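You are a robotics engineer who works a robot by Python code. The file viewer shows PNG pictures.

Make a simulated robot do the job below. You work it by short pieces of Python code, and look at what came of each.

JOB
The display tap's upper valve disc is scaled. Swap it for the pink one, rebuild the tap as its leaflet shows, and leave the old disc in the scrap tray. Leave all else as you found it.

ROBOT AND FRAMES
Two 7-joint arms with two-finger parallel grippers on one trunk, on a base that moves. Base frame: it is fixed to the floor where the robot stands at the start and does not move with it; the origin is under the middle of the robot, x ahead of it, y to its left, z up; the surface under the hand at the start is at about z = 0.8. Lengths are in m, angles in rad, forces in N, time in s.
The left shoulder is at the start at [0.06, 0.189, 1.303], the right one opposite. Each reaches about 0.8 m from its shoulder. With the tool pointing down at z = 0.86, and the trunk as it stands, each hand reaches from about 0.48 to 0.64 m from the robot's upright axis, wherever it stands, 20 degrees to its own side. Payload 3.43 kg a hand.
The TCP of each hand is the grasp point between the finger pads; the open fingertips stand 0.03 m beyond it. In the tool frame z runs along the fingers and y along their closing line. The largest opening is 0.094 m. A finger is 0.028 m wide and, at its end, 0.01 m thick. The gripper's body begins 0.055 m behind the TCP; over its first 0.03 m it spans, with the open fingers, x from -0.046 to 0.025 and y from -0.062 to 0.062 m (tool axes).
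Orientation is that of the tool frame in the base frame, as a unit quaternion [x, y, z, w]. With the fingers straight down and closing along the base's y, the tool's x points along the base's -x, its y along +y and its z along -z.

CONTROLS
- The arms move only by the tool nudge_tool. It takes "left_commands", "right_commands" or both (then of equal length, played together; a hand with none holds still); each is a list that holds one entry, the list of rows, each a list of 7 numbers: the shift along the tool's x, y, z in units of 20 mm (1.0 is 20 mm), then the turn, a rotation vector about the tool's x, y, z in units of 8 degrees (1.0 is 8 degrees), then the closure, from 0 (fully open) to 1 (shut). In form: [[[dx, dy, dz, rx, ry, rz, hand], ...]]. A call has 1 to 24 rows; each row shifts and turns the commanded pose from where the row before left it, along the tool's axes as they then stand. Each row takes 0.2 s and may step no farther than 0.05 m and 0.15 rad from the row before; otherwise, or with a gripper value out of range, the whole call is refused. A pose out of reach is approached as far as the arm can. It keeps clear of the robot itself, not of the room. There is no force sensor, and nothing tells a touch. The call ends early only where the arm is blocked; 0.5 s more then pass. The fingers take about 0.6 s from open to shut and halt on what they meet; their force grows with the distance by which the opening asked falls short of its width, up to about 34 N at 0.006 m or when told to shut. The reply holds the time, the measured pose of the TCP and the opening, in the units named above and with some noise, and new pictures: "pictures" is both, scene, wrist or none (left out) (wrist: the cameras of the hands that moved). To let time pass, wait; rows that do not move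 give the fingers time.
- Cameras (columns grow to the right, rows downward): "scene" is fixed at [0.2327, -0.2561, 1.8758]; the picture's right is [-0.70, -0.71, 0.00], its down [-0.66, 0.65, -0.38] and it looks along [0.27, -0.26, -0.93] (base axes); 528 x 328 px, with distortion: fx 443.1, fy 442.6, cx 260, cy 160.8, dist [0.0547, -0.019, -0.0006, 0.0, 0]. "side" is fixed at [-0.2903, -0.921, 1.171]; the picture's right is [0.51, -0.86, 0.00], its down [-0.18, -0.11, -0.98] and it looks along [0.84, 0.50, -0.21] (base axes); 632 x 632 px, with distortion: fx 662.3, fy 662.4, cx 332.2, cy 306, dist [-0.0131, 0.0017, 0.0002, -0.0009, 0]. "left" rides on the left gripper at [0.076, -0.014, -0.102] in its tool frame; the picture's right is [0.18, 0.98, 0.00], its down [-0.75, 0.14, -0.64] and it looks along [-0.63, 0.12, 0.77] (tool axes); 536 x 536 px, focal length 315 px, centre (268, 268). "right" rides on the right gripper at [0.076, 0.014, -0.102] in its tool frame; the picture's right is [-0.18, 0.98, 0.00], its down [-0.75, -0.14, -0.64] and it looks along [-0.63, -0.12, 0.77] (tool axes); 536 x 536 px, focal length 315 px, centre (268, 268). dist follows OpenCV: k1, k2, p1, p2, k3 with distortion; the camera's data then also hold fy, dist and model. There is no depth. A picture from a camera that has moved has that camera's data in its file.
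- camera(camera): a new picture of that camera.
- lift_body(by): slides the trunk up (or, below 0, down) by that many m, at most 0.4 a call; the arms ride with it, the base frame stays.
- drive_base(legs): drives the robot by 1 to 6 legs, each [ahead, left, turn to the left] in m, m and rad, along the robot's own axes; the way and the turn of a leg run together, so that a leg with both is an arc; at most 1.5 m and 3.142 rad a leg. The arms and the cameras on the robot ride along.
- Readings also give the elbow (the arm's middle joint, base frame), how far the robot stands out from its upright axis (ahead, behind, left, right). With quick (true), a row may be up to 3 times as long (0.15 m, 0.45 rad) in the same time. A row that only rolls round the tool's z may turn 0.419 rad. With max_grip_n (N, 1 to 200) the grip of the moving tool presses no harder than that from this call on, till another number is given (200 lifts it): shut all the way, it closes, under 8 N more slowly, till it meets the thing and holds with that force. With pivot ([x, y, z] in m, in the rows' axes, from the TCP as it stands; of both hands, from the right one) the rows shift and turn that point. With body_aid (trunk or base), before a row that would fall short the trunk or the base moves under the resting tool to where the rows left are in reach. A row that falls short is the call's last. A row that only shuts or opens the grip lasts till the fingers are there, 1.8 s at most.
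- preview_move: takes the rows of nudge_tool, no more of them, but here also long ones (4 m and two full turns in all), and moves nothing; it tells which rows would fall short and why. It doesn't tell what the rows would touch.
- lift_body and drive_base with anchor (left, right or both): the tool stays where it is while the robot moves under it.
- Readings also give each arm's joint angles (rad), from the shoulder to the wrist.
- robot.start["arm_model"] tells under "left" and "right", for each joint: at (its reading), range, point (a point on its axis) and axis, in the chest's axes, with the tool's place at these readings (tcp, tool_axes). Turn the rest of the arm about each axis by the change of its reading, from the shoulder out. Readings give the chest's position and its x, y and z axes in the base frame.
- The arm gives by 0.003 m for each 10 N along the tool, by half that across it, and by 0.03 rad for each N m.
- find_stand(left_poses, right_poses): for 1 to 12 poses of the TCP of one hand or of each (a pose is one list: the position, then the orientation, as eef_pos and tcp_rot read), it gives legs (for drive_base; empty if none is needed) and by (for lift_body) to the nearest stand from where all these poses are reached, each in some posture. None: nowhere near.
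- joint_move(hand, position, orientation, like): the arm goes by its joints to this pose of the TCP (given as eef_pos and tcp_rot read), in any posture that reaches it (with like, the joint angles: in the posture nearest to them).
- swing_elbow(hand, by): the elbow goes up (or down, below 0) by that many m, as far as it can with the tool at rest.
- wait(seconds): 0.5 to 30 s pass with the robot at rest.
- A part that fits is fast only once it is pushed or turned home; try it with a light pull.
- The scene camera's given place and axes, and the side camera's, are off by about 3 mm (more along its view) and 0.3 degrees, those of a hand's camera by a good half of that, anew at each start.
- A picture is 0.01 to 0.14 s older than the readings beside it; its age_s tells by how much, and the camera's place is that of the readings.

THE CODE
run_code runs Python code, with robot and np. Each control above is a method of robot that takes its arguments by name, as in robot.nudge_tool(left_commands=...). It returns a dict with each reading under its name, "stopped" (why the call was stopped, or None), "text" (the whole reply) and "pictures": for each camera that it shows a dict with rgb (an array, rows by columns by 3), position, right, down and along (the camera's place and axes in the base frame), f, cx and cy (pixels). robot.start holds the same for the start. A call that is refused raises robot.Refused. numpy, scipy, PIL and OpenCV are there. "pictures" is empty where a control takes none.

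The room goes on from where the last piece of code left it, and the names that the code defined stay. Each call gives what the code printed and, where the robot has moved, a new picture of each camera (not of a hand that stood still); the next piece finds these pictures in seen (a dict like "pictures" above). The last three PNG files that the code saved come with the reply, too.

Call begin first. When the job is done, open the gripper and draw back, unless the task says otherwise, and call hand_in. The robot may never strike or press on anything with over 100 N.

Request:
begin()

```text
The code runs in /workdir/runs/start0.
time_s: 0.0
left_eef_pos: [0.4087, -0.0679, 1.0888]
left_tcp_rot: [0.0, 1.0, 0.002, -0.001]
left_gripper_width: 0.094
left_joint angles: [-0.635, 0.714, 0.164, 1.658, 0.0, 0.606, 0.635]
left_elbow: [0.2595, 0.0442, 1.4978]
right_eef_pos: [0.3511, -0.3647, 1.142]
right_tcp_rot: [0.0, 1.0, 0.001, -0.001]
right_gripper_width: 0.0943
right_joint angles: [0.541, 0.291, 0.346, 1.958, 0.0, 0.546, -0.541]
right_elbow: [0.2032, -0.276, 1.5624]
trunk travel left (down, up): [-0.875, 0.115]
robot x, y, heading: [-0.0005, 0.0004, -0.002]
stands out: [0.463, 0.23, 0.279, 0.427]
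chest position: [0.0016, -0.002, 1.3025]
chest axes: [[1.0, 0.0, -0.0014], [0.0, 1.0, 0.0013], [0.0014, -0.0013, 1.0]]
at 0 s; pictures: scene, right, left, side
```

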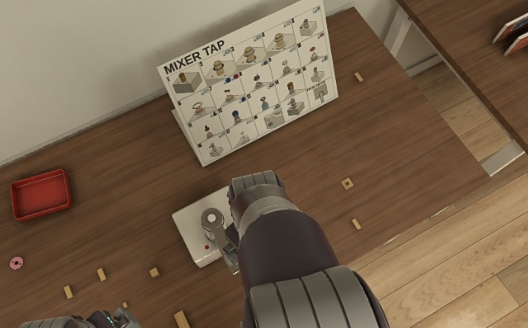

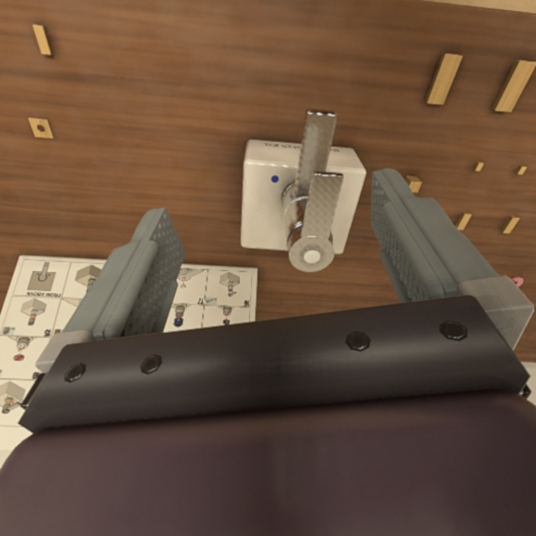

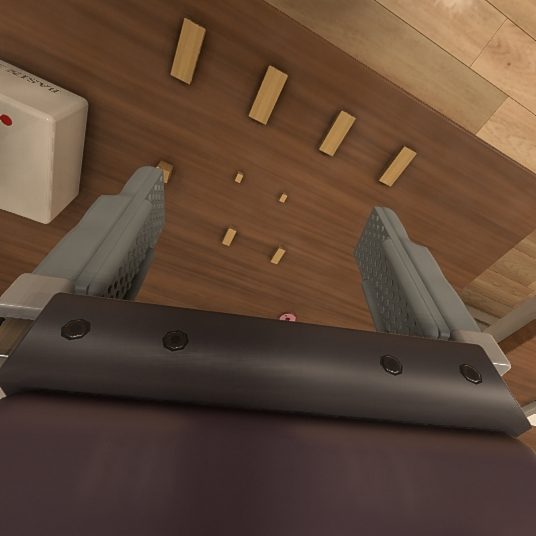

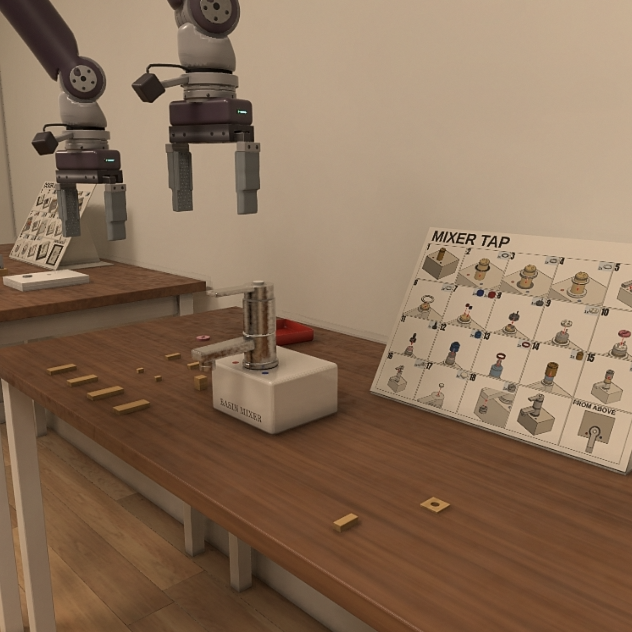

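```python
import numpy as np, cv2
from PIL import Image
print(robot.start.keys())
for k,v in robot.start.items():
    if k not in('pictures','text'): print(k,v)
P=robot.start['pictures']
for k,v in P.items():
    print(k,{a:b for a,b in v.items() if a!='rgb'})
def crop(p,x0,y0,x1,y1,s,name):
    im=p['rgb'] if isinstance(p,dict) else p
    c=np.ascontiguousarray(im[y0:y1,x0:x1])
    c=cv2.resize(c,None,fx=s,fy=s,interpolation=cv2.INTER_CUBIC)
    Image.fromarray(c).save(name)
crop(P['side'],360,215,632,485,4,'a.png')
crop(P['side'],150,260,360,440,5,'b.png')
crop(P['scene'],0,0,528,328,2.5,'c.png')
```

```text
dict_keys(['stopped', 'text', 'time_s', 'left_eef_pos', 'left_tcp_rot', 'left_gripper_width', 'left_joint angles', 'left_elbow', 'right_eef_pos', 'right_tcp_rot', 'right_gripper_width', 'right_joint angles', 'right_elbow', 'trunk travel left (down, up)', 'robot x, y, heading', 'stands out', 'chest position', 'chest axes', 'pictures', 'arm_model'])
stopped None
time_s 0.0
left_eef_pos [0.4087, -0.0679, 1.0888]
left_tcp_rot [0.0, 1.0, 0.002, -0.001]
left_gripper_width 0.094
left_joint angles [-0.635, 0.714, 0.164, 1.658, 0.0, 0.606, 0.635]
left_elbow [0.2595, 0.0442, 1.4978]
right_eef_pos [0.3511, -0.3647, 1.142]
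right_tcp_rot [0.0, 1.0, 0.001, -0.001]
right_gripper_width 0.0943
right_joint angles [0.541, 0.291, 0.346, 1.958, 0.0, 0.546, -0.541]
right_elbow [0.2032, -0.276, 1.5624]
trunk travel left (down, up) [-0.875, 0.115]
robot x, y, heading [-0.0005, 0.0004, -0.002]
stands out [0.463, 0.23, 0.279, 0.427]
chest position [0.0016, -0.002, 1.3025]
chest axes [[1.0, 0.0, -0.0014], [0.0, 1.0, 0.0013], [0.0014, -0.0013, 1.0]]
arm_model {'left': {'at': [-0.63478, 0.71332, 0.16424, 1.65876, 0.00017, 0.60476, 0.6346], 'range': [[-2.25147, 2.25147], [-0.31416, 2.70526], [-0.45379, 1.65806], [0.03491, 2.56563], [-2.86234, 2.86234], [-2.00713, 0.95993], [-3.00197, 3.00197]], 'point': [[0.0583, 0.1904, -0.0998], [0.0581, 0.1906, 0.0002], [0.1416, 0.1291, 0.1205], [0.2577, 0.0437, 0.1956], [0.3204, -0.0025, 0.1443], [0.4048, -0.0648, -0.0068], [0.405, -0.0649, -0.0768]], 'axis': [[-0.0014, 0.0013, 1.0], [0.593, 0.8052, -0.0002], [0.593, 0.8052, -0.0002], [0.593, 0.8052, -0.0002], [-0.4593, 0.3385, 0.8212], [0.5929, 0.8053, -0.0003], [-0.0018, 0.0017, 1.0]], 'slides': [False, False, False, False, False, False, False], 'tcp': [0.4052, -0.0651, -0.2118], 'tool_axes': [[-1.0, 0.0001, -0.0018], [0.0002, 1.0, -0.0017], [0.0018, -0.0017, -1.0]]}, 'right': {'at': [0.54158, 0.29077, 0.34592, 1.95791, -0.00017, 0.54664, -0.5414], 'range': [[-2.25147, 2.25147], [-0.31416, 2.70526], [-0.45379, 1.65806], [0.03491, 2.56563], [-2.86234, 2.86234], [-2.00713, 0.95993], [-3.00197, 3.00197]], 'point': [[0.0583, -0.1872, -0.0993], [0.0581, -0.1871, 0.0007], [0.0969, -0.2104, 0.1529], [0.2015, -0.2732, 0.2602], [0.2656, -0.3118, 0.2045], [0.3478, -0.3613, 0.0476], [0.3479, -0.3614, -0.0224]], 'axis': [[0.0014, -0.0013, -1.0], [0.5154, 0.8569, -0.0004], [0.5154, 0.8569, -0.0004], [0.5154, 0.8569, -0.0004], [0.447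, -0.2692, -0.8531], [0.5152, 0.857, -0.0005], [0.0018, -0.0017, -1.0]], 'slides': [False, False, False, False, False, False, False], 'tcp': [0.3481, -0.3617, -0.1574], 'tool_axes': [[-1.0, -0.0001, -0.0018], [-0.0001, 1.0, -0.0017], [0.0018, -0.0017, -1.0]]}}
scene {'position': array([ 0.2327, -0.2561,  1.8758]), 'right': array([-0.6993, -0.7148,  0.    ]), 'down': array([-0.662 ,  0.6477, -0.3773]), 'along': array([ 0.2697, -0.2639, -0.9261]), 'f': 443.1, 'cx': 260.0, 'cy': 160.8, 'fy': 442.6, 'dist': array([ 0.0547, -0.019 , -0.0006,  0.    ,  0.    ]), 'model': 'radial', 'age_s': 0.033}
right {'position': array([ 0.2747, -0.3503,  1.2465]), 'right': array([0.1849, 0.9827, 0.0015]), 'down': array([ 0.7535, -0.1427,  0.6417]), 'along': array([ 0.6308, -0.1176, -0.767 ]), 'f': 315.2, 'cx': 268.0, 'cy': 268.0, 'age_s': 0.044}
left {'position': array([ 0.3314, -0.0829,  1.1913]), 'right': array([-1.844e-01,  9.828e-01,  6.000e-04]), 'down': array([0.7543, 0.1411, 0.6411]), 'along': array([ 0.63  ,  0.1187, -0.7675]), 'f': 315.2, 'cx': 268.0, 'cy': 268.0, 'age_s': 0.022}
side {'position': array([-0.2903, -0.921 ,  1.171 ]), 'right': array([ 0.5092, -0.8606,  0.    ]), 'down': array([-0.1778, -0.1052, -0.9784]), 'along': array([ 0.8421,  0.4983, -0.2066]), 'f': 662.3, 'cx': 332.2, 'cy': 306.0, 'fy': 662.4, 'dist': array([-0.0131,  0.0017,  0.0002, -0.0009,  0.    ]), 'model': 'radial', 'age_s': 0.03}
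at 0 s; pictures: a.png, b.png, c.png
```

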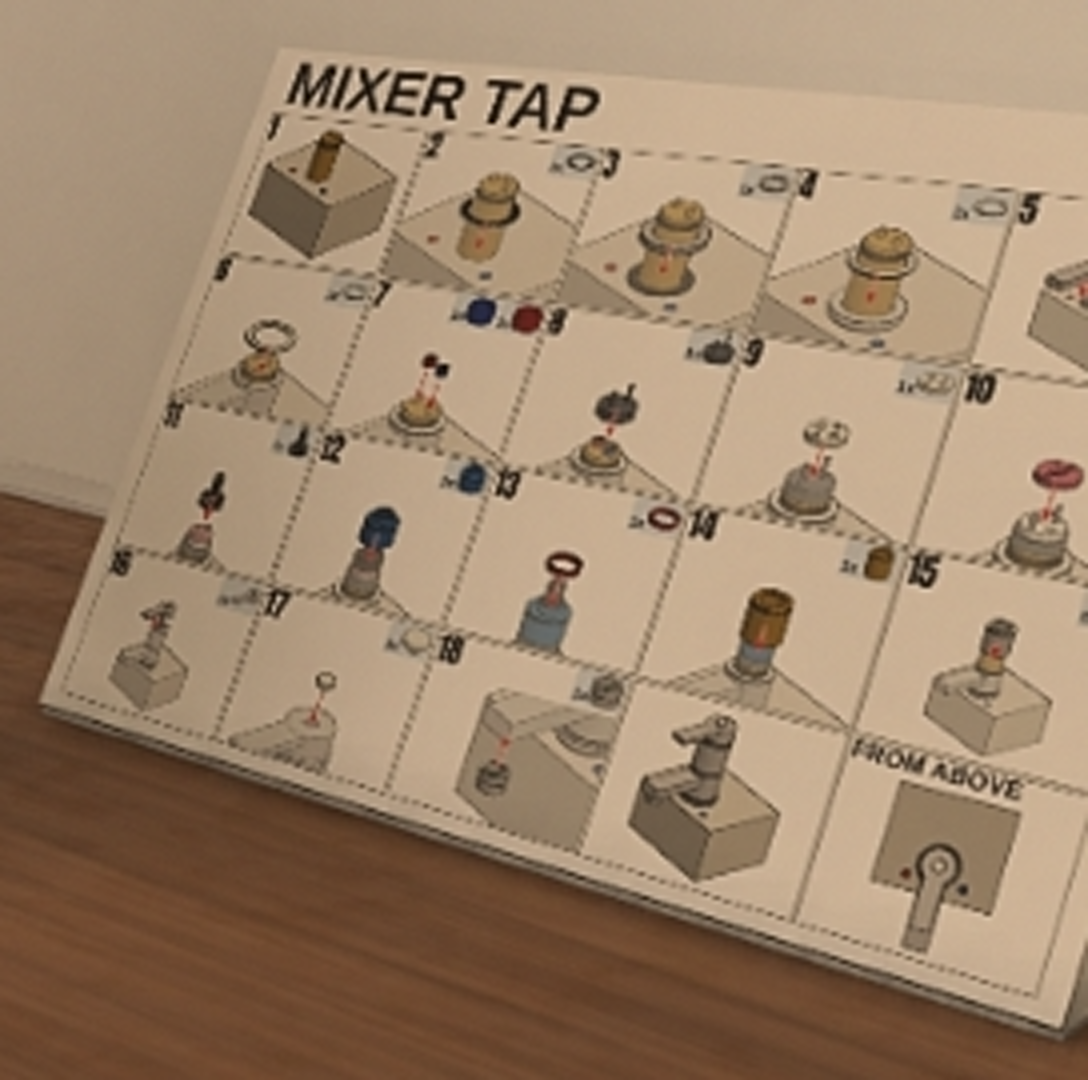

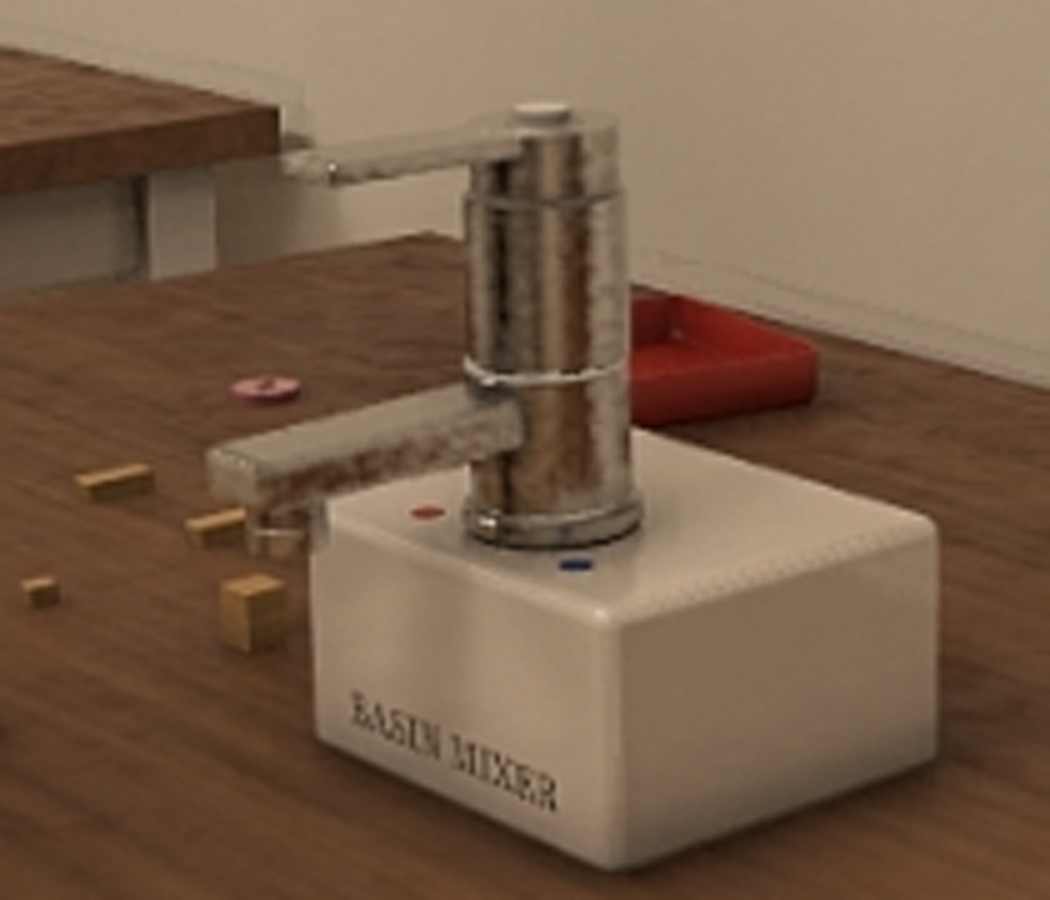

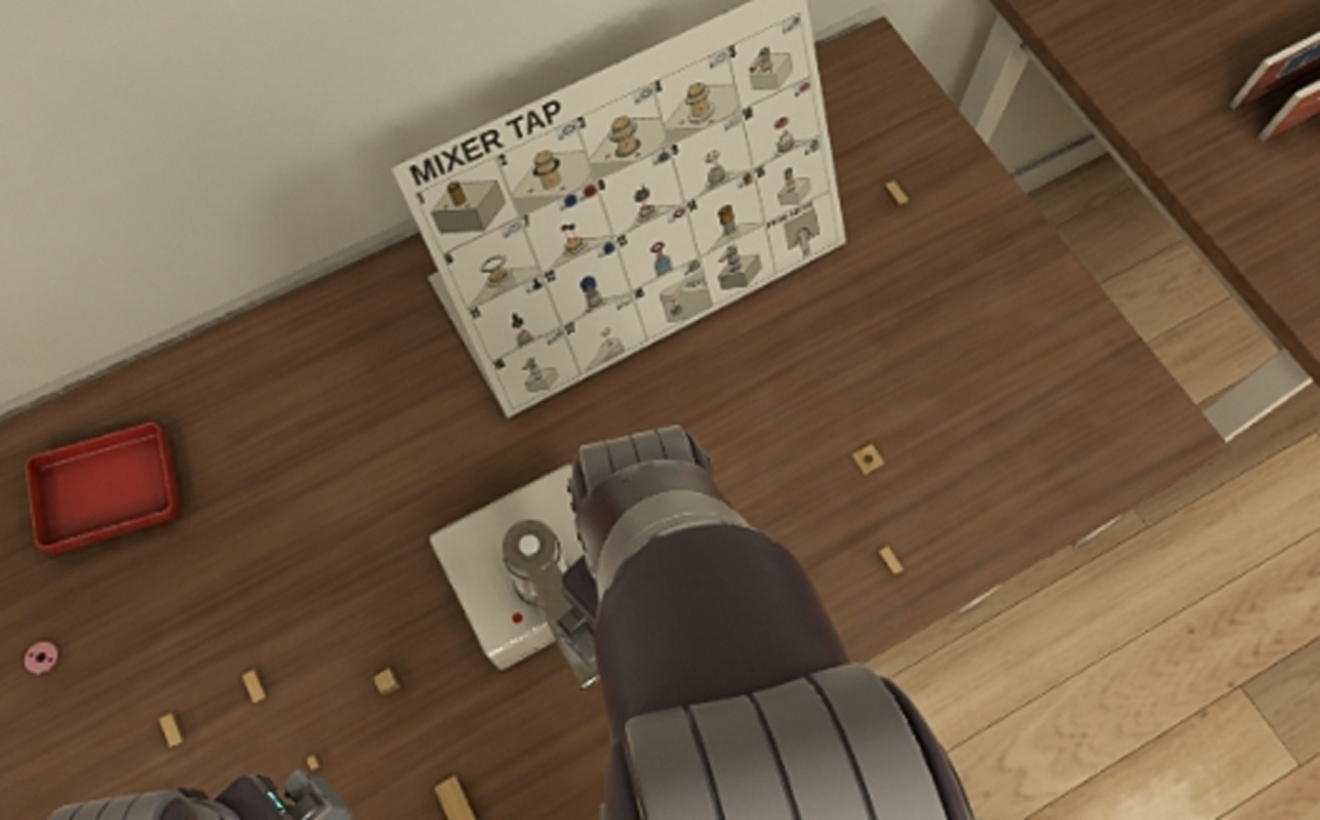

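```python
from scipy.spatial.transform import Rotation as Rot
def ray(p,u,v):
    fx=p['f']; fy=p.get('fy',fx)
    if 'dist' in p:
        K=np.array([[fx,0,p['cx']],[0,fy,p['cy']],[0,0,1.]])
        x,y=cv2.undistortPoints(np.array([[[u,v]]],float),K,np.array(p['dist'],float))[0,0]
    else:
        x=(u-p['cx'])/fx; y=(v-p['cy'])/fy
    d=np.array(p['right'])*x+np.array(p['down'])*y+np.array(p['along'])
    return np.array(p['position']),d/np.linalg.norm(d)
def onz(p,u,v,z):
    o,d=ray(p,u,v); return o+d*(z-o[2])/d[2]
def proj(p,X):
    X=np.atleast_2d(np.array(X,float))-p['position']
    c=np.stack([X@p['right'],X@p['down'],X@p['along']],1)
    x=c[:,0]/c[:,2]; y=c[:,1]/c[:,2]
    if 'dist' in p:
        k1,k2,p1,p2,k3=p['dist']; r2=x*x+y*y; g=1+k1*r2+k2*r2*r2+k3*r2**3
        x,y=x*g+2*p1*x*y+p2*(r2+2*x*x), y*g+p1*(r2+2*y*y)+2*p2*x*y
    out=np.stack([p['f']*x+p['cx'],p.get('fy',p['f'])*y+p['cy']],1)
    return out[0] if len(out)==1 else out
def tri(obs):
    A=np.zeros((3,3));b=np.zeros(3);rs=[]
    for p,u,v in obs:
        o,d=ray(p,u,v);M=np.eye(3)-np.outer(d,d);A+=M;b+=M@o;rs.append((o,M))
    X=np.linalg.solve(A,b)
    return X,[round(float(np.linalg.norm(M@(X-o)))*1000,1) for o,M in rs]
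np.set_printoptions(precision=4,suppress=True,linewidth=160)
print('cap',tri([(P['scene'],211.5,217.8),(P['right'],312,256),(P['side'],258.6,282)]))
print('pink',tri([(P['scene'],16.3,263),(P['left'],288,319),(P['side'],203,337.5)]))
print('hole blk',tri([(P['scene'],347,183.3),(P['right'],40.5,128),(P['side'],435,504)]))
print('cube',tri([(P['scene'],154,272),(P['right'],414,181),(P['side'],200.5,377)]))
print('leaflet BL',tri([(P['scene'],204,166),(P['right'],257,267),(P['side'],370,392)]))
print('leaflet TL',tri([(P['scene'],157,67),(P['side'],430,227)]))
print('leaflet BR',tri([(P['scene'],338,97),(P['right'],19,256),(P['side'],626,473)]))
for n,(u,v) in dict(tray=(41,196),b1=(101,274),b2=(68,292),b3=(125,305),b4=(356,224),b5=(358,77),tabC=(491,176),tabC2=(354,7)).items(): print(n,onz(P['scene'],u,v,0.80))
for u,v in [(188,50),(268,94),(337,133),(398,166),(239,177),(283,198),(229,236),(277,255)]: print(onz(P['left'],u,v,0.805))
```

```text
cap (array([ 0.4665, -0.3462,  1.0064]), [1.6, 3.7, 2.9])
pink (array([0.7612, 0.0311, 0.8065]), [2.7, 4.2, 4.1])
hole blk (array([ 0.345 , -0.6757,  0.8032]), [1.4, 3.5, 2.3])
cube (array([ 0.5093, -0.1852,  0.8236]), [2.6, 7.5, 5.0])
leaflet BL (array([ 0.6355, -0.4432,  0.8046]), [3.9, 6.1, 2.7])
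leaflet TL (array([ 0.7789, -0.4822,  1.0678]), [1.8, 1.8])
leaflet BR (array([ 0.5306, -0.8489,  0.8046]), [0.4, 2.3, 2.5])
tray [ 0.862  -0.1029  0.8   ]
b1 [ 0.6017 -0.0936  0.8   ]
b2 [ 0.6219 -0.0158  0.8   ]
b3 [ 0.5068 -0.0909  0.8   ]
b4 [ 0.2596 -0.6141  0.8   ]
b5 [ 0.5353 -0.9397  0.8   ]
tabC [ 0.1036 -0.9546  0.8   ]
tabC2 [ 0.7065 -1.1172  0.8   ]
[ 0.3809 -0.1557  0.805 ]
[ 0.405  -0.0688  0.805 ]
[0.4302 0.0185 0.805 ]
[0.4542 0.1067 0.805 ]
[ 0.5054 -0.088   0.805 ]
[ 0.524  -0.0259  0.805 ]
[ 0.5987 -0.0909  0.805 ]
[ 0.6202 -0.0143  0.805 ]
at 0 s; pictures: none, as the robot has not moved
```

```python
S=dict(last=robot.start)
CMD={h:[np.array(robot.start[h+'_eef_pos']),Rot.from_quat(robot.start[h+'_tcp_rot'])] for h in('left','right')}
GR={'left':0.0,'right':0.0}
def meas(h,r=None):
    r=r or S['last']; return np.array(r[h+'_eef_pos']),Rot.from_quat(r[h+'_tcp_rot'])
def sync(h):
    CMD[h]=list(meas(h))
def down(yaw_deg,pitch=0,roll=0):
    # yaw about base z; pitch>0 tilts the fingers forward
    return Rot.from_euler('z',yaw_deg,degrees=True)*Rot.from_euler('y',-pitch,degrees=True)*Rot.from_euler('x',roll,degrees=True)*Rot.from_quat([0,1,0,0])
def mkrows(p0,R0,p1,R1,g,step=0.03,astep=0.12,nmin=1):
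    dv=(R0.inv()*R1).as_rotvec()
    n=int(max(nmin,np.ceil(np.linalg.norm(p1-p0)/step-1e-9),np.ceil(np.linalg.norm(dv)/astep-1e-9)))
    rows=[];R=R0
    for i in range(n):
        d=R.inv().apply((p1-p0)/n)
        rows.append([*(d/0.02),*(dv/n/np.radians(8)),g]); R=R*Rot.from_rotvec(dv/n)
    return [[float(a) for a in r] for r in rows]
def rep(h,r=None):
    r=r or S['last']; p,R=meas(h,r)
    e=(p-CMD[h][0])*1000; a=np.degrees((R*CMD[h][1].inv()).as_rotvec())
    print(f"{h} t={r['time_s']} pos={p} err_mm={np.round(e,1)} err_deg={np.round(a,2)} w={r[h+'_gripper_width']} stop={r['stopped']}")
def go(h,p=None,R=None,g=None,step=0.03,astep=0.12,nmin=1,pics='none',quiet=False,**kw):
    p0,R0=CMD[h]; p1=p0.copy() if p is None else np.array(p,float); R1=R0 if R is None else R
    if g is not None: GR[h]=g
    rows=mkrows(p0,R0,p1,R1,GR[h],step,astep,nmin)
    for i in range(0,len(rows),24):
        r=robot.nudge_tool(**{h+'_commands':[rows[i:i+24]]},pictures=pics if i+24>=len(rows) else 'none',**kw)
        S['last']=r
        if r['stopped']:
            print('STOPPED',r['text']); sync(h); return r
    CMD[h]=[p1,R1]
    if not quiet: rep(h)
    return r
def prev(h,p,R):
    p0,R0=CMD[h]
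    rows=mkrows(p0,R0,np.array(p,float),R,GR[h],0.08,0.3)
    r=robot.preview_move(**{h+'_commands':[rows]}); print(r['text']); return r
def cam(n):
    r=robot.camera(camera=n); return r['pictures'][n]
CAMP={'left':np.array([0.076,-0.014,-0.102]),'right':np.array([0.076,0.014,-0.102])}
BL=np.array([0.6355,-0.4432,0.8046]);BR=np.array([0.5306,-0.8489,0.8046]);TL=np.array([0.7789,-0.4822,1.0678])
ex=BR-BL;ey=TL-BL;nL=np.cross(ex,ey);nL/=np.linalg.norm(nL);print(nL)
def leafpose(a,b,dist,pitch=42,yaw=-15):
    T=BL+a*ex+b*ey; R=down(yaw,pitch)
    c=T+nL*dist
    return c-R.apply(CAMP['right']),R
p,R=leafpose(0.5,0.45,0.24);print(p,R.apply([0,0,1]))
prev('right',p,R)
```

```text
[-0.8431  0.218   0.4916]
[ 0.5621 -0.6571  1.0161] [ 0.6463 -0.1732 -0.7431]
every row is in reach
at 0 s; pictures: scene, side
```

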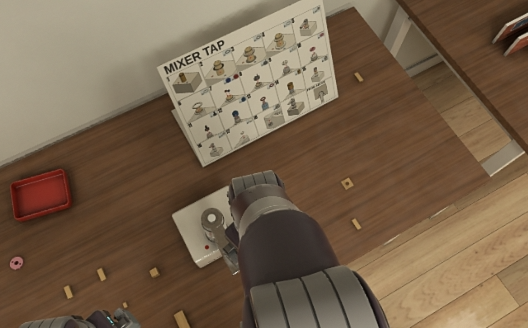

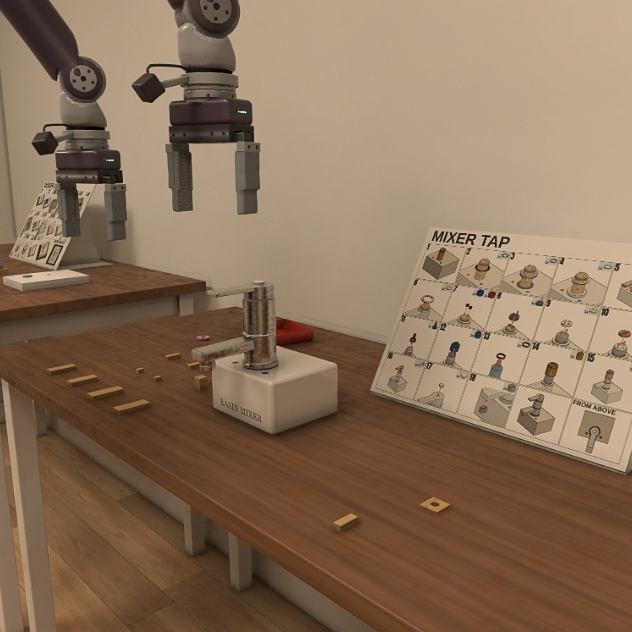

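```python
go('right',[0.45,-0.6,1.14],down(-15,25))
p,R=leafpose(0.5,0.5,0.25)
go('right',p,R)
def rect(pic,a0,a1,b0,b1,ppm=3000):
    W=int((a1-a0)*np.linalg.norm(ex)*ppm);H=int((b1-b0)*np.linalg.norm(ey)*ppm)
    A,B=np.meshgrid(np.linspace(a0,a1,W),np.linspace(b1,b0,H))
    X=BL+A.reshape(-1,1)*ex+B.reshape(-1,1)*ey
    uv=proj(pic,X).reshape(H,W,2).astype(np.float32)
    return cv2.remap(pic['rgb'],uv[...,0],uv[...,1],cv2.INTER_CUBIC)
pic=cam('right')
Image.fromarray(rect(pic,0,1,0,1)).save('a.png')
```

```text
right t=2.4 pos=[ 0.4482 -0.6011  1.1417] err_mm=[-1.8 -1.1  1.7] err_deg=[0.03 0.06 0.05] w=0.0943 stop=None
right t=4.2 pos=[ 0.5625 -0.6559  1.0359] err_mm=[1.7 1.  1.7] err_deg=[-0.07 -0.05  0.09] w=0.0943 stop=None
at 4 s; pictures: scene, right, side, a.png
```

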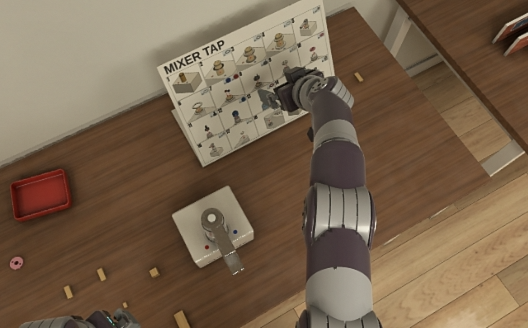

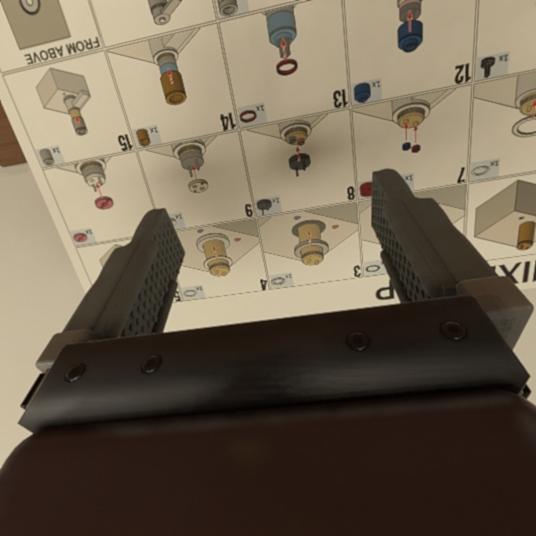

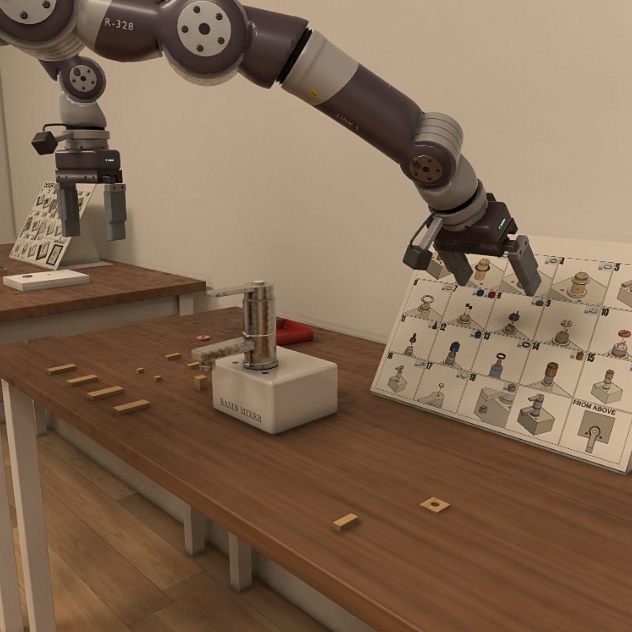

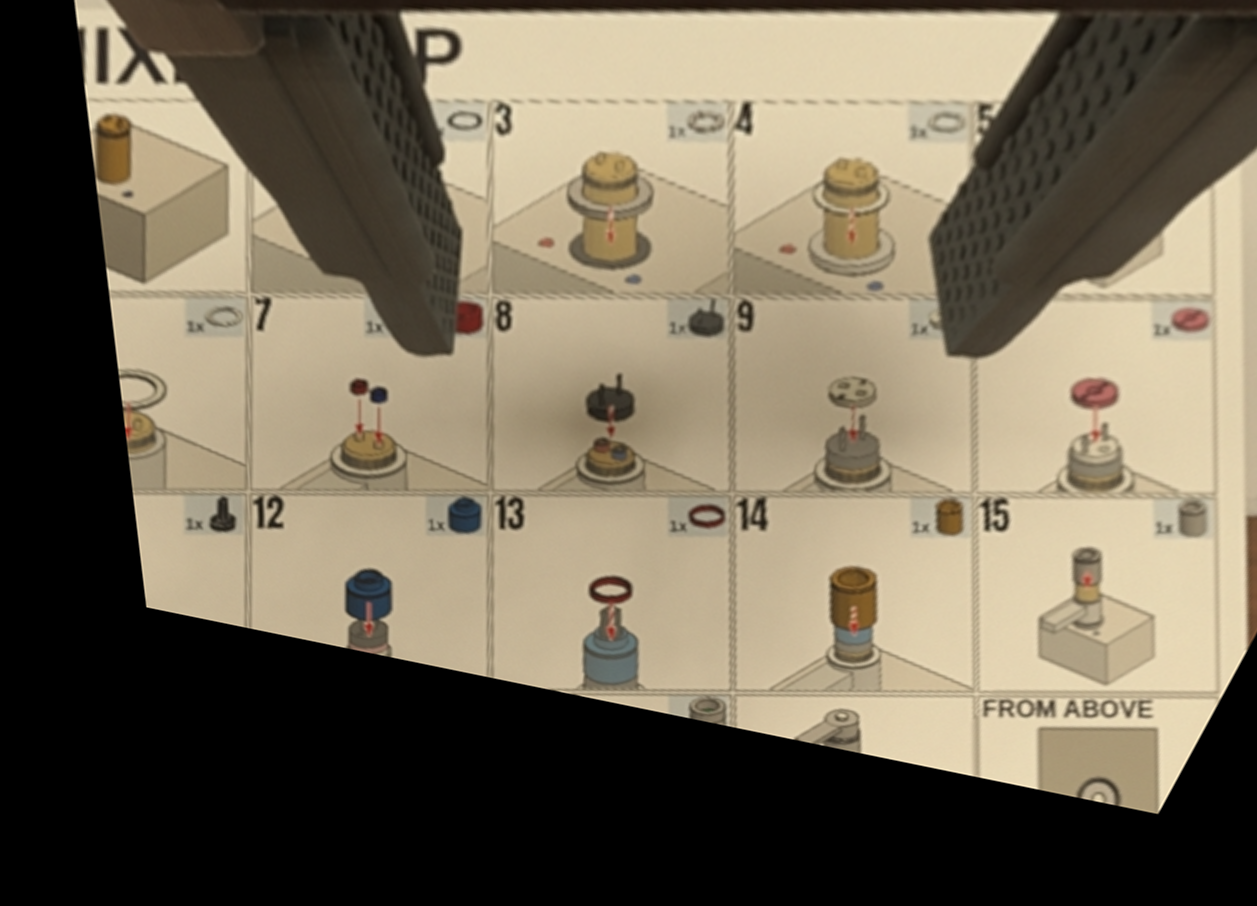

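```python
def camavg(n,k=3):
    ps=[cam(n) for _ in range(k)]
    p=dict(ps[-1]); p['rgb']=np.mean([q['rgb'] for q in ps],0).round().astype(np.uint8)
    p['all']=[q['position'] for q in ps]
    for key in('position','right','down','along'): p[key]=np.mean([q[key] for q in ps],0)
    return p
LV={}
for name,(a,b) in dict(a=(0.8,0.56),b=(0.72,0.35),c=(0.25,0.35)).items():
    p,R=leafpose(a,b,0.185); 
    prev('right',p,R)
    r=go('right',p,R)
    if r['stopped']: break
    LV[name]=camavg('right'); print(LV[name]['all'])
    Image.fromarray(rect(LV[name],a-0.25,a+0.25,b-0.14,b+0.14,6500)).save(name+'.png')
```

```text
right hand would fall short: row 1, 2 (row 1: the arm is stretched; short by 0.053 m and 0.0 rad; no clear posture reaches the last pose from here; it does with the base 0.141 m ahead and -0.141 to the left; with body_aid the robot looks for a place from which the rows are in reach)
right t=5.1 pos=[ 0.5675 -0.6767  1.0332] err_mm=[-25.3 118.4  15.2] err_deg=[-0.03 -0.1  -0.03] w=0.0943 stop=None
[array([ 0.4475, -0.6298,  1.059 ]), array([ 0.4475, -0.6298,  1.059 ]), array([ 0.4475, -0.6298,  1.059 ])]
every row is in reach
right t=6.8 pos=[ 0.5445 -0.632   0.9802] err_mm=[-26.5 122.4  17.5] err_deg=[-0.07 -0.09  0.08] w=0.0943 stop=None
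[array([ 0.4257, -0.5853,  1.0069]), array([ 0.4257, -0.5853,  1.0069]), array([ 0.4257, -0.5853,  1.0069])]
every row is in reach
right t=8.6 pos=[ 0.5867 -0.4411  0.9789] err_mm=[-33.7 122.7  16.2] err_deg=[-0.14 -0.08 -0.07] w=0.0943 stop=None
[array([ 0.4712, -0.3947,  1.0029]), array([ 0.4712, -0.3947,  1.0029]), array([ 0.4712, -0.3947,  1.0029])]
at 9 s; pictures: scene, right, side, a.png, b.png, c.png
```

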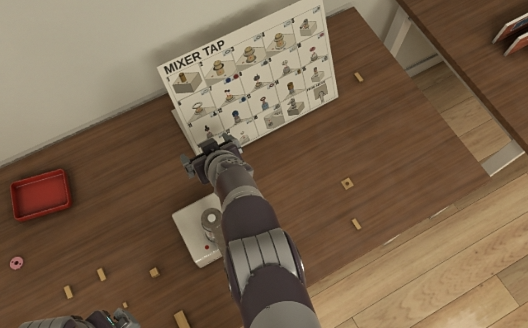

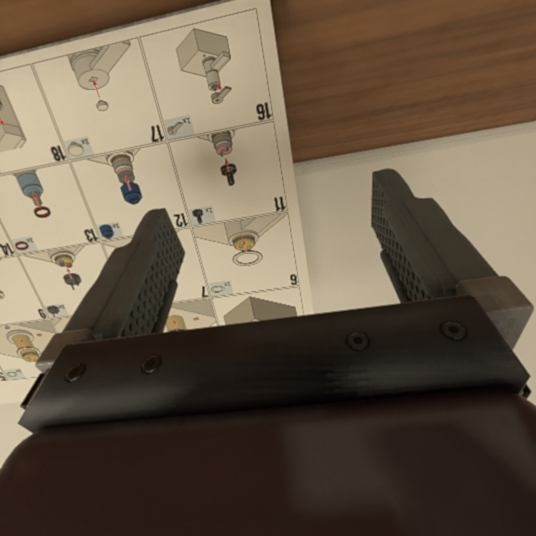

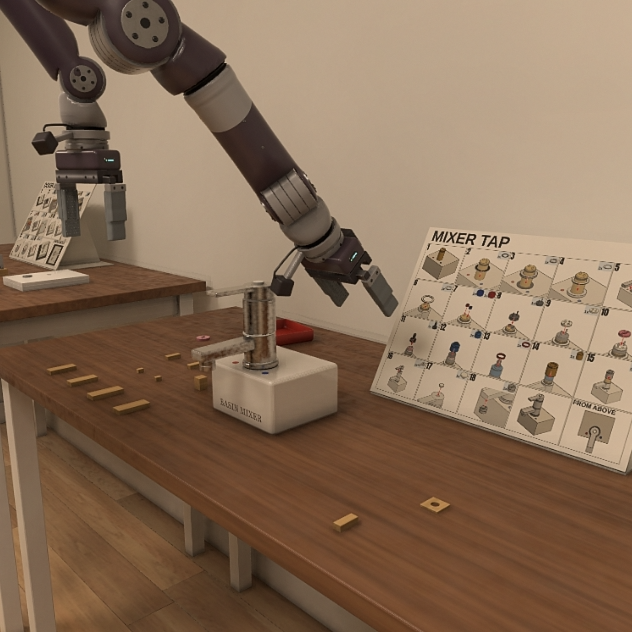

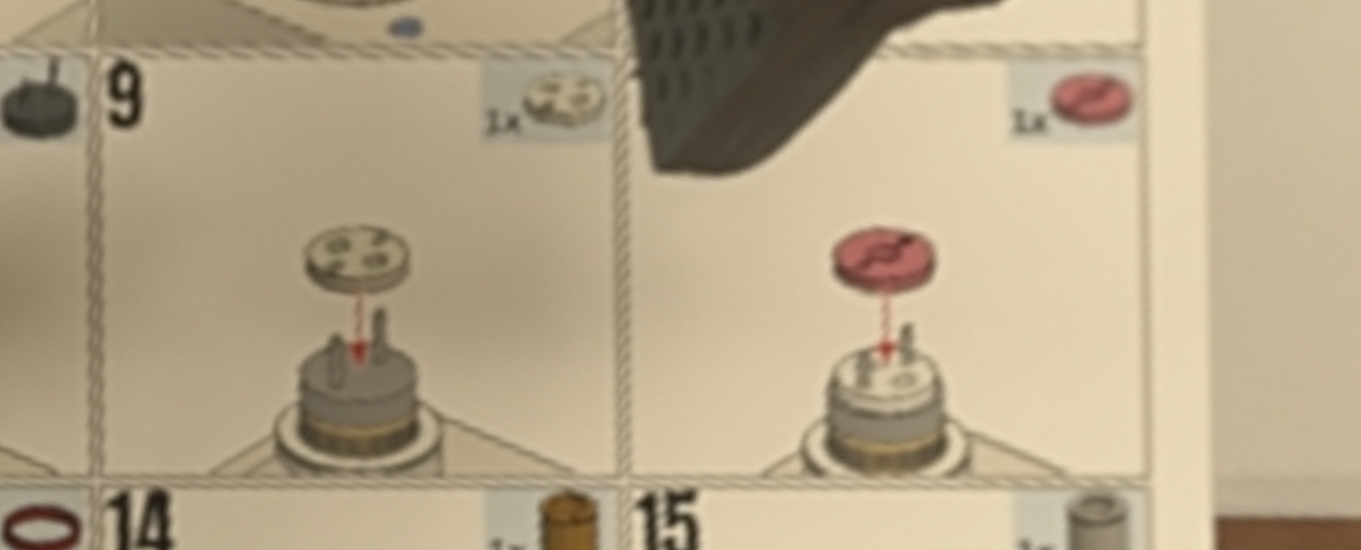

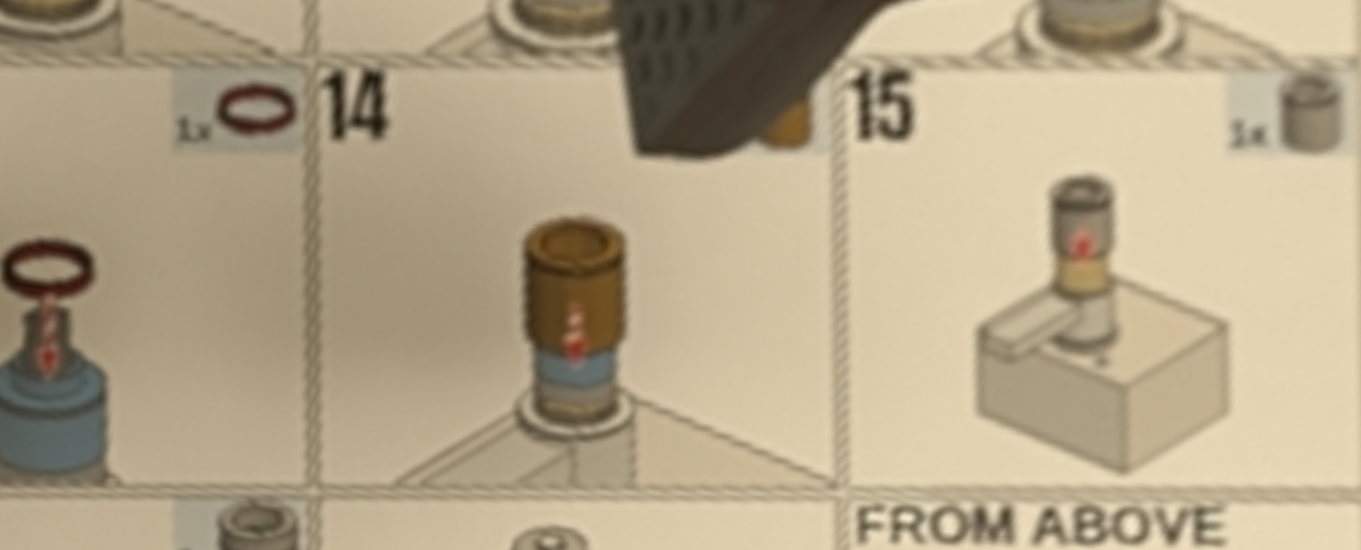

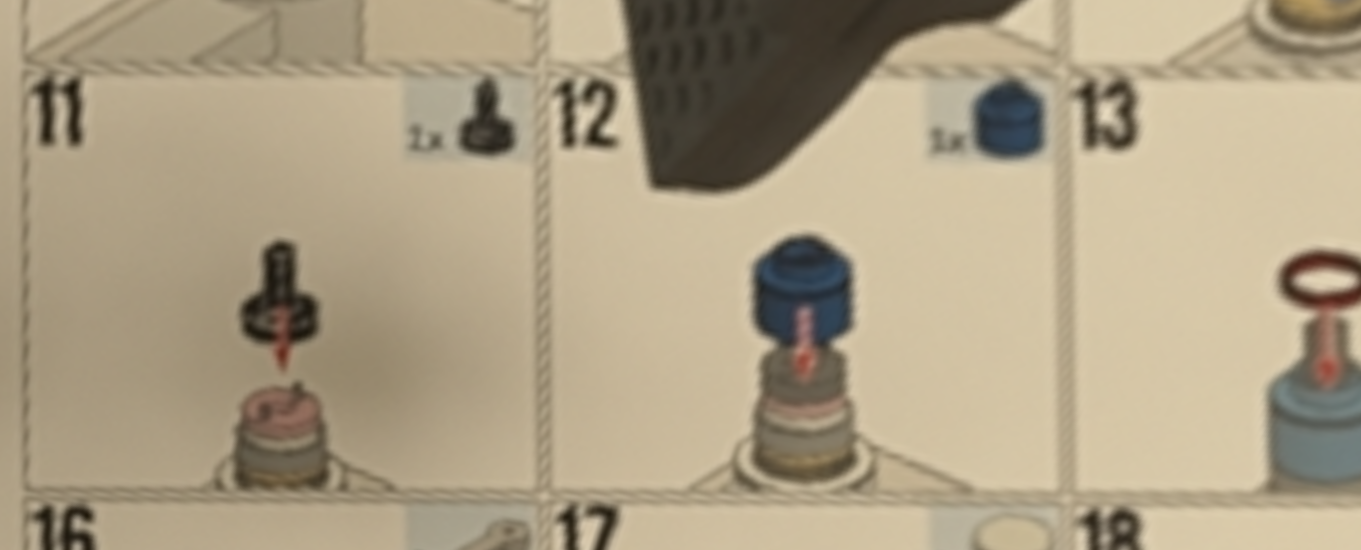

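```python
print(S['last']['text'])
for i in range(3):
    r=robot.camera(camera='right'); print(r['text'], {k:r[k] for k in r if k not in('pictures','text')})
class Short(Exception): pass
def go(h,p=None,R=None,g=None,step=0.03,astep=0.12,nmin=1,pics='none',quiet=False,check=True,tol=0.007,**kw):
    p0,R0=CMD[h]; p1=p0.copy() if p is None else np.array(p,float); R1=R0 if R is None else R
    if check and (np.linalg.norm(p1-p0)>0.012 or (R0.inv()*R1).magnitude()>0.1):
        pr=robot.preview_move(**{h+'_commands':[mkrows(p0,R0,p1,R1,GR[h],0.05,0.2)[:24]]})
        if 'every row is in reach' not in pr['text']: raise Short(pr['text'])
    if g is not None: GR[h]=g
    rows=mkrows(p0,R0,p1,R1,GR[h],step,astep,nmin)
    for i in range(0,len(rows),24):
        r=robot.nudge_tool(**{h+'_commands':[rows[i:i+24]]},pictures=pics if i+24>=len(rows) else 'none',**kw)
        S['last']=r
        if r['stopped'] or 'short' in r['text']:
            sync(h); raise Short(r['text'])
    CMD[h]=[p1,R1]
    pm,Rm=meas(h)
    if not quiet: rep(h)
    if np.linalg.norm(pm-p1)>tol or (Rm*R1.inv()).magnitude()>0.06:
        rep(h); raise Short('off target '+r['text'])
    return r
sync('right')
p=CMD['right'][0]
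go('right',p+[-0.01,-0.05,0.02])
```

```text
time_s: 8.6
left_eef_pos: [0.4088, -0.0674, 1.0888]
left_tcp_rot: [0.0, 1.0, 0.002, -0.001]
left_gripper_width: 0.094
left_joint angles: [-0.635, 0.721, 0.168, 1.658, -0.002, 0.597, 0.635]
left_elbow: [0.2595, 0.0419, 1.4991]
right_eef_pos: [0.5867, -0.4411, 0.9789]
right_tcp_rot: [0.122, 0.925, -0.048, 0.356]
right_gripper_width: 0.0943
right_joint angles: [0.501, 0.845, 1.086, 0.55, 1.941, 0.169, -2.126]
right_elbow: [0.2825, -0.3121, 1.3257]
right joints allow a turn about the tool's z of: [5.76, -1.92]
trunk travel left (down, up): [-0.879, 0.111]
robot x, y, heading: [-0.0005, 0.0004, -0.002]
stands out: [0.632, 0.23, 0.279, 0.505]
chest position: [0.0017, -0.0015, 1.3077]
chest axes: [[1.0, -0.0001, -0.0021], [0.0001, 1.0, 0.001], [0.0021, -0.001, 1.0]]
taken {'stopped': None, 'taken': ''}
taken {'stopped': None, 'taken': ''}
taken {'stopped': None, 'taken': ''}
right t=10.1 pos=[ 0.5813 -0.4934  0.9989] err_mm=[ 4.6 -2.3  0. ] err_deg=[ 0.07 -0.01  0.15] w=0.0943 stop=None
at 10 s; pictures: scene, right, side
```

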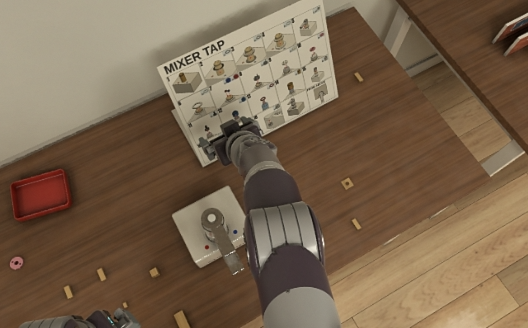

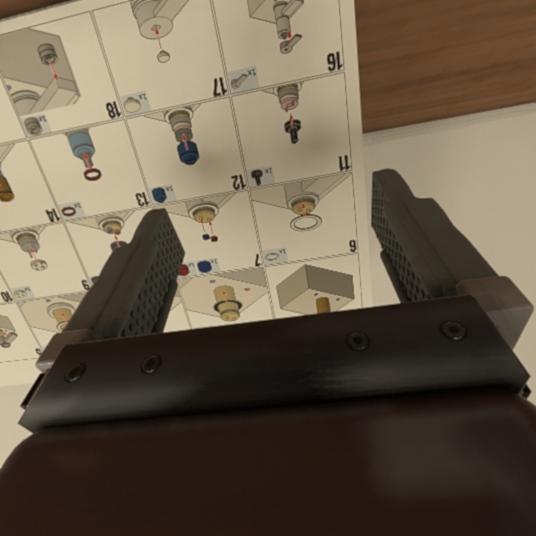

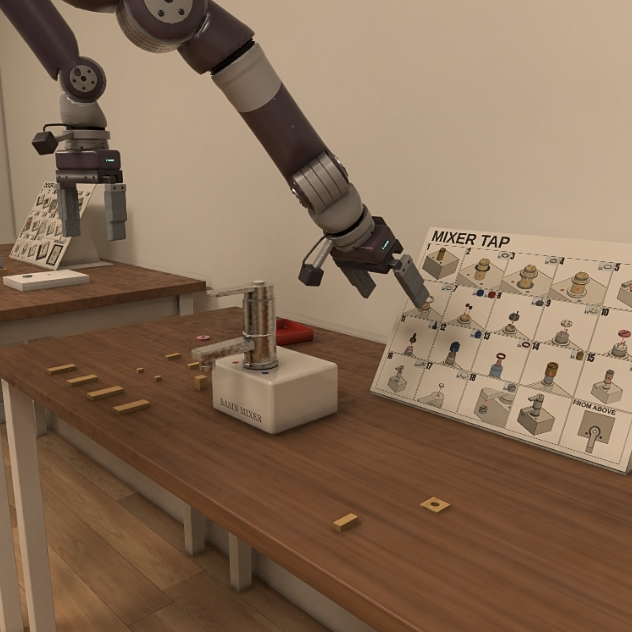

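```python
for i in range(6):
    r=robot.wait(seconds=0.5); c=cam('right'); p,R=meas('right',r)
    print(p,r['right_tcp_rot'],c['position'],R.inv().apply(c['position']-p),r['right_joint angles'],r['chest position'],r['left_eef_pos'])
for i in range(4):
    r=robot.nudge_tool(right_commands=[[[0,0,0,0,0,0,0]]],pictures='wrist'); c=r['pictures']['right']; p,R=meas('right',r)
    print(p,r['right_tcp_rot'],c['position'],R.inv().apply(c['position']-p),r['right_joint angles'],r['chest position'],r['left_eef_pos'])
S['last']=r
```

```text
[ 0.581  -0.4932  0.9985] [0.121, 0.925, -0.047, 0.356] [ 0.4637 -0.4467  1.0229] [ 0.0766  0.0147 -0.1021] [0.604, 0.923, 0.798, 0.771, 1.812, 0.234, -2.079] [0.0027, -0.0016, 1.3076] [0.4086, -0.0678, 1.0888]
[ 0.581  -0.4931  0.9984] [0.121, 0.926, -0.047, 0.356] [ 0.4636 -0.4466  1.0229] [ 0.0767  0.0147 -0.1022] [0.604, 0.923, 0.798, 0.771, 1.812, 0.234, -2.079] [0.0027, -0.0015, 1.3076] [0.4087, -0.0678, 1.0888]
[ 0.581  -0.4931  0.9984] [0.121, 0.925, -0.047, 0.356] [ 0.4636 -0.4466  1.0229] [ 0.0766  0.0147 -0.1023] [0.604, 0.923, 0.798, 0.771, 1.812, 0.234, -2.079] [0.0027, -0.0015, 1.3076] [0.4087, -0.0678, 1.0888]
[ 0.581  -0.4931  0.9984] [0.121, 0.925, -0.047, 0.356] [ 0.4636 -0.4466  1.0229] [ 0.0766  0.0147 -0.1023] [0.604, 0.923, 0.798, 0.771, 1.812, 0.234, -2.079] [0.0027, -0.0015, 1.3076] [0.4087, -0.0678, 1.0888]
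[ 0.581  -0.4931  0.9984] [0.121, 0.926, -0.047, 0.356] [ 0.4636 -0.4466  1.0229] [ 0.0767  0.0147 -0.1022] [0.604, 0.923, 0.798, 0.771, 1.812, 0.234, -2.079] [0.0027, -0.0015, 1.3076] [0.4087, -0.0678, 1.0888]
[ 0.581  -0.4931  0.9984] [0.121, 0.926, -0.047, 0.356] [ 0.4636 -0.4466  1.0229] [ 0.0767  0.0147 -0.1022] [0.604, 0.923, 0.798, 0.771, 1.812, 0.234, -2.079] [0.0027, -0.0015, 1.3076] [0.4087, -0.0678, 1.0888]
[ 0.5814 -0.4925  0.9982] [0.121, 0.926, -0.047, 0.356] [ 0.4629 -0.4456  1.0243] [ 0.0765  0.0148 -0.1042] [0.604, 0.913, 0.812, 0.768, 1.817, 0.234, -2.084] [0.0028, -0.0015, 1.3076] [0.4087, -0.0678, 1.0888]
[ 0.5817 -0.4927  0.9986] [0.121, 0.926, -0.047, 0.356] [ 0.4632 -0.4457  1.0246] [ 0.0766  0.0149 -0.1041] [0.604, 0.915, 0.808, 0.77, 1.817, 0.234, -2.084] [0.0027, -0.0015, 1.3076] [0.4087, -0.0678, 1.0888]
[ 0.5817 -0.4927  0.9986] [0.121, 0.926, -0.047, 0.356] [ 0.4632 -0.4457  1.0246] [ 0.0766  0.0149 -0.1041] [0.604, 0.915, 0.808, 0.77, 1.817, 0.234, -2.084] [0.0027, -0.0015, 1.3076] [0.4087, -0.0678, 1.0888]
[ 0.5817 -0.4927  0.9987] [0.121, 0.926, -0.047, 0.356] [ 0.4632 -0.4457  1.0247] [ 0.0766  0.0149 -0.1041] [0.604, 0.915, 0.808, 0.77, 1.817, 0.234, -2.084] [0.0027, -0.0015, 1.3076] [0.4086, -0.0678, 1.0888]
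at 15 s; pictures: scene, side
```

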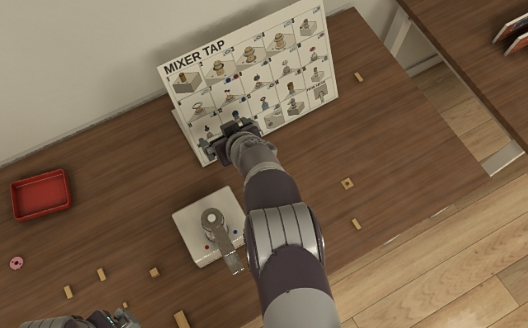

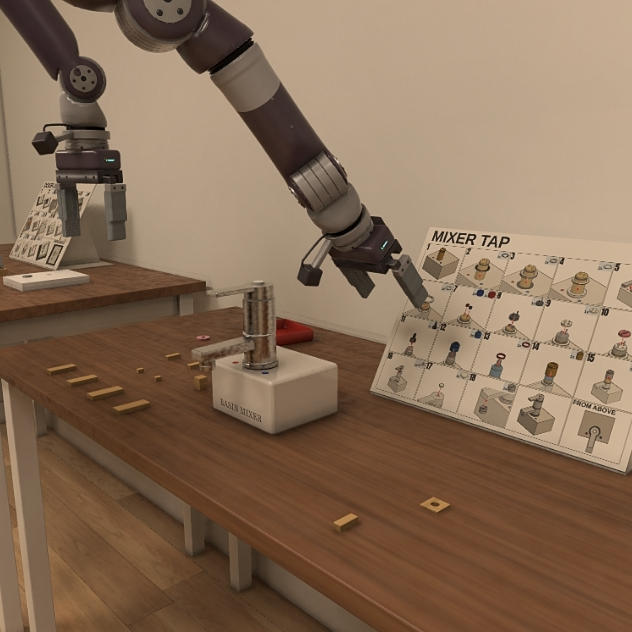

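```python
c=cam('right'); p,R=meas('right'); print(R.inv().apply(c['position']-p))
sync('right')
for name,(a,b) in dict(a=(0.3,0.14),b=(0.6,0.14)).items():
    p,R=leafpose(a,b,0.19)
    print(p)
    try: r=go('right',p,R)
    except Short as e: print(e); break
    LV[name+'2']=c=camavg('right'); p,R=meas('right'); print(R.inv().apply(c['position']-p), r['right_joint angles'])
    Image.fromarray(rect(c,a-0.3,a+0.38,b-0.14,b+0.14,5000)).save(name+'.png')
```

```text
[ 0.0766  0.0149 -0.1041]
[ 0.5808 -0.5748  0.9099]
right t=16.7 pos=[ 0.5805 -0.5757  0.9091] err_mm=[-0.3 -0.9 -0.8] err_deg=[ 0.21 -0.02 -0.31] w=0.0943 stop=None
[ 0.0754  0.0144 -0.1035] [0.735, 1.656, 0.07, 0.654, 1.311, 0.318, -1.656]
[ 0.5493 -0.6965  0.9099]
right hand would fall short: row 2, 3 (row 2: the arm is stretched; short by 0.039 m and 0.0 rad; the last pose is in reach with the trunk moved by -0.2 m; with body_aid the robot looks for a place from which the rows are in reach)
at 17 s; pictures: scene, right, side, a.png
```

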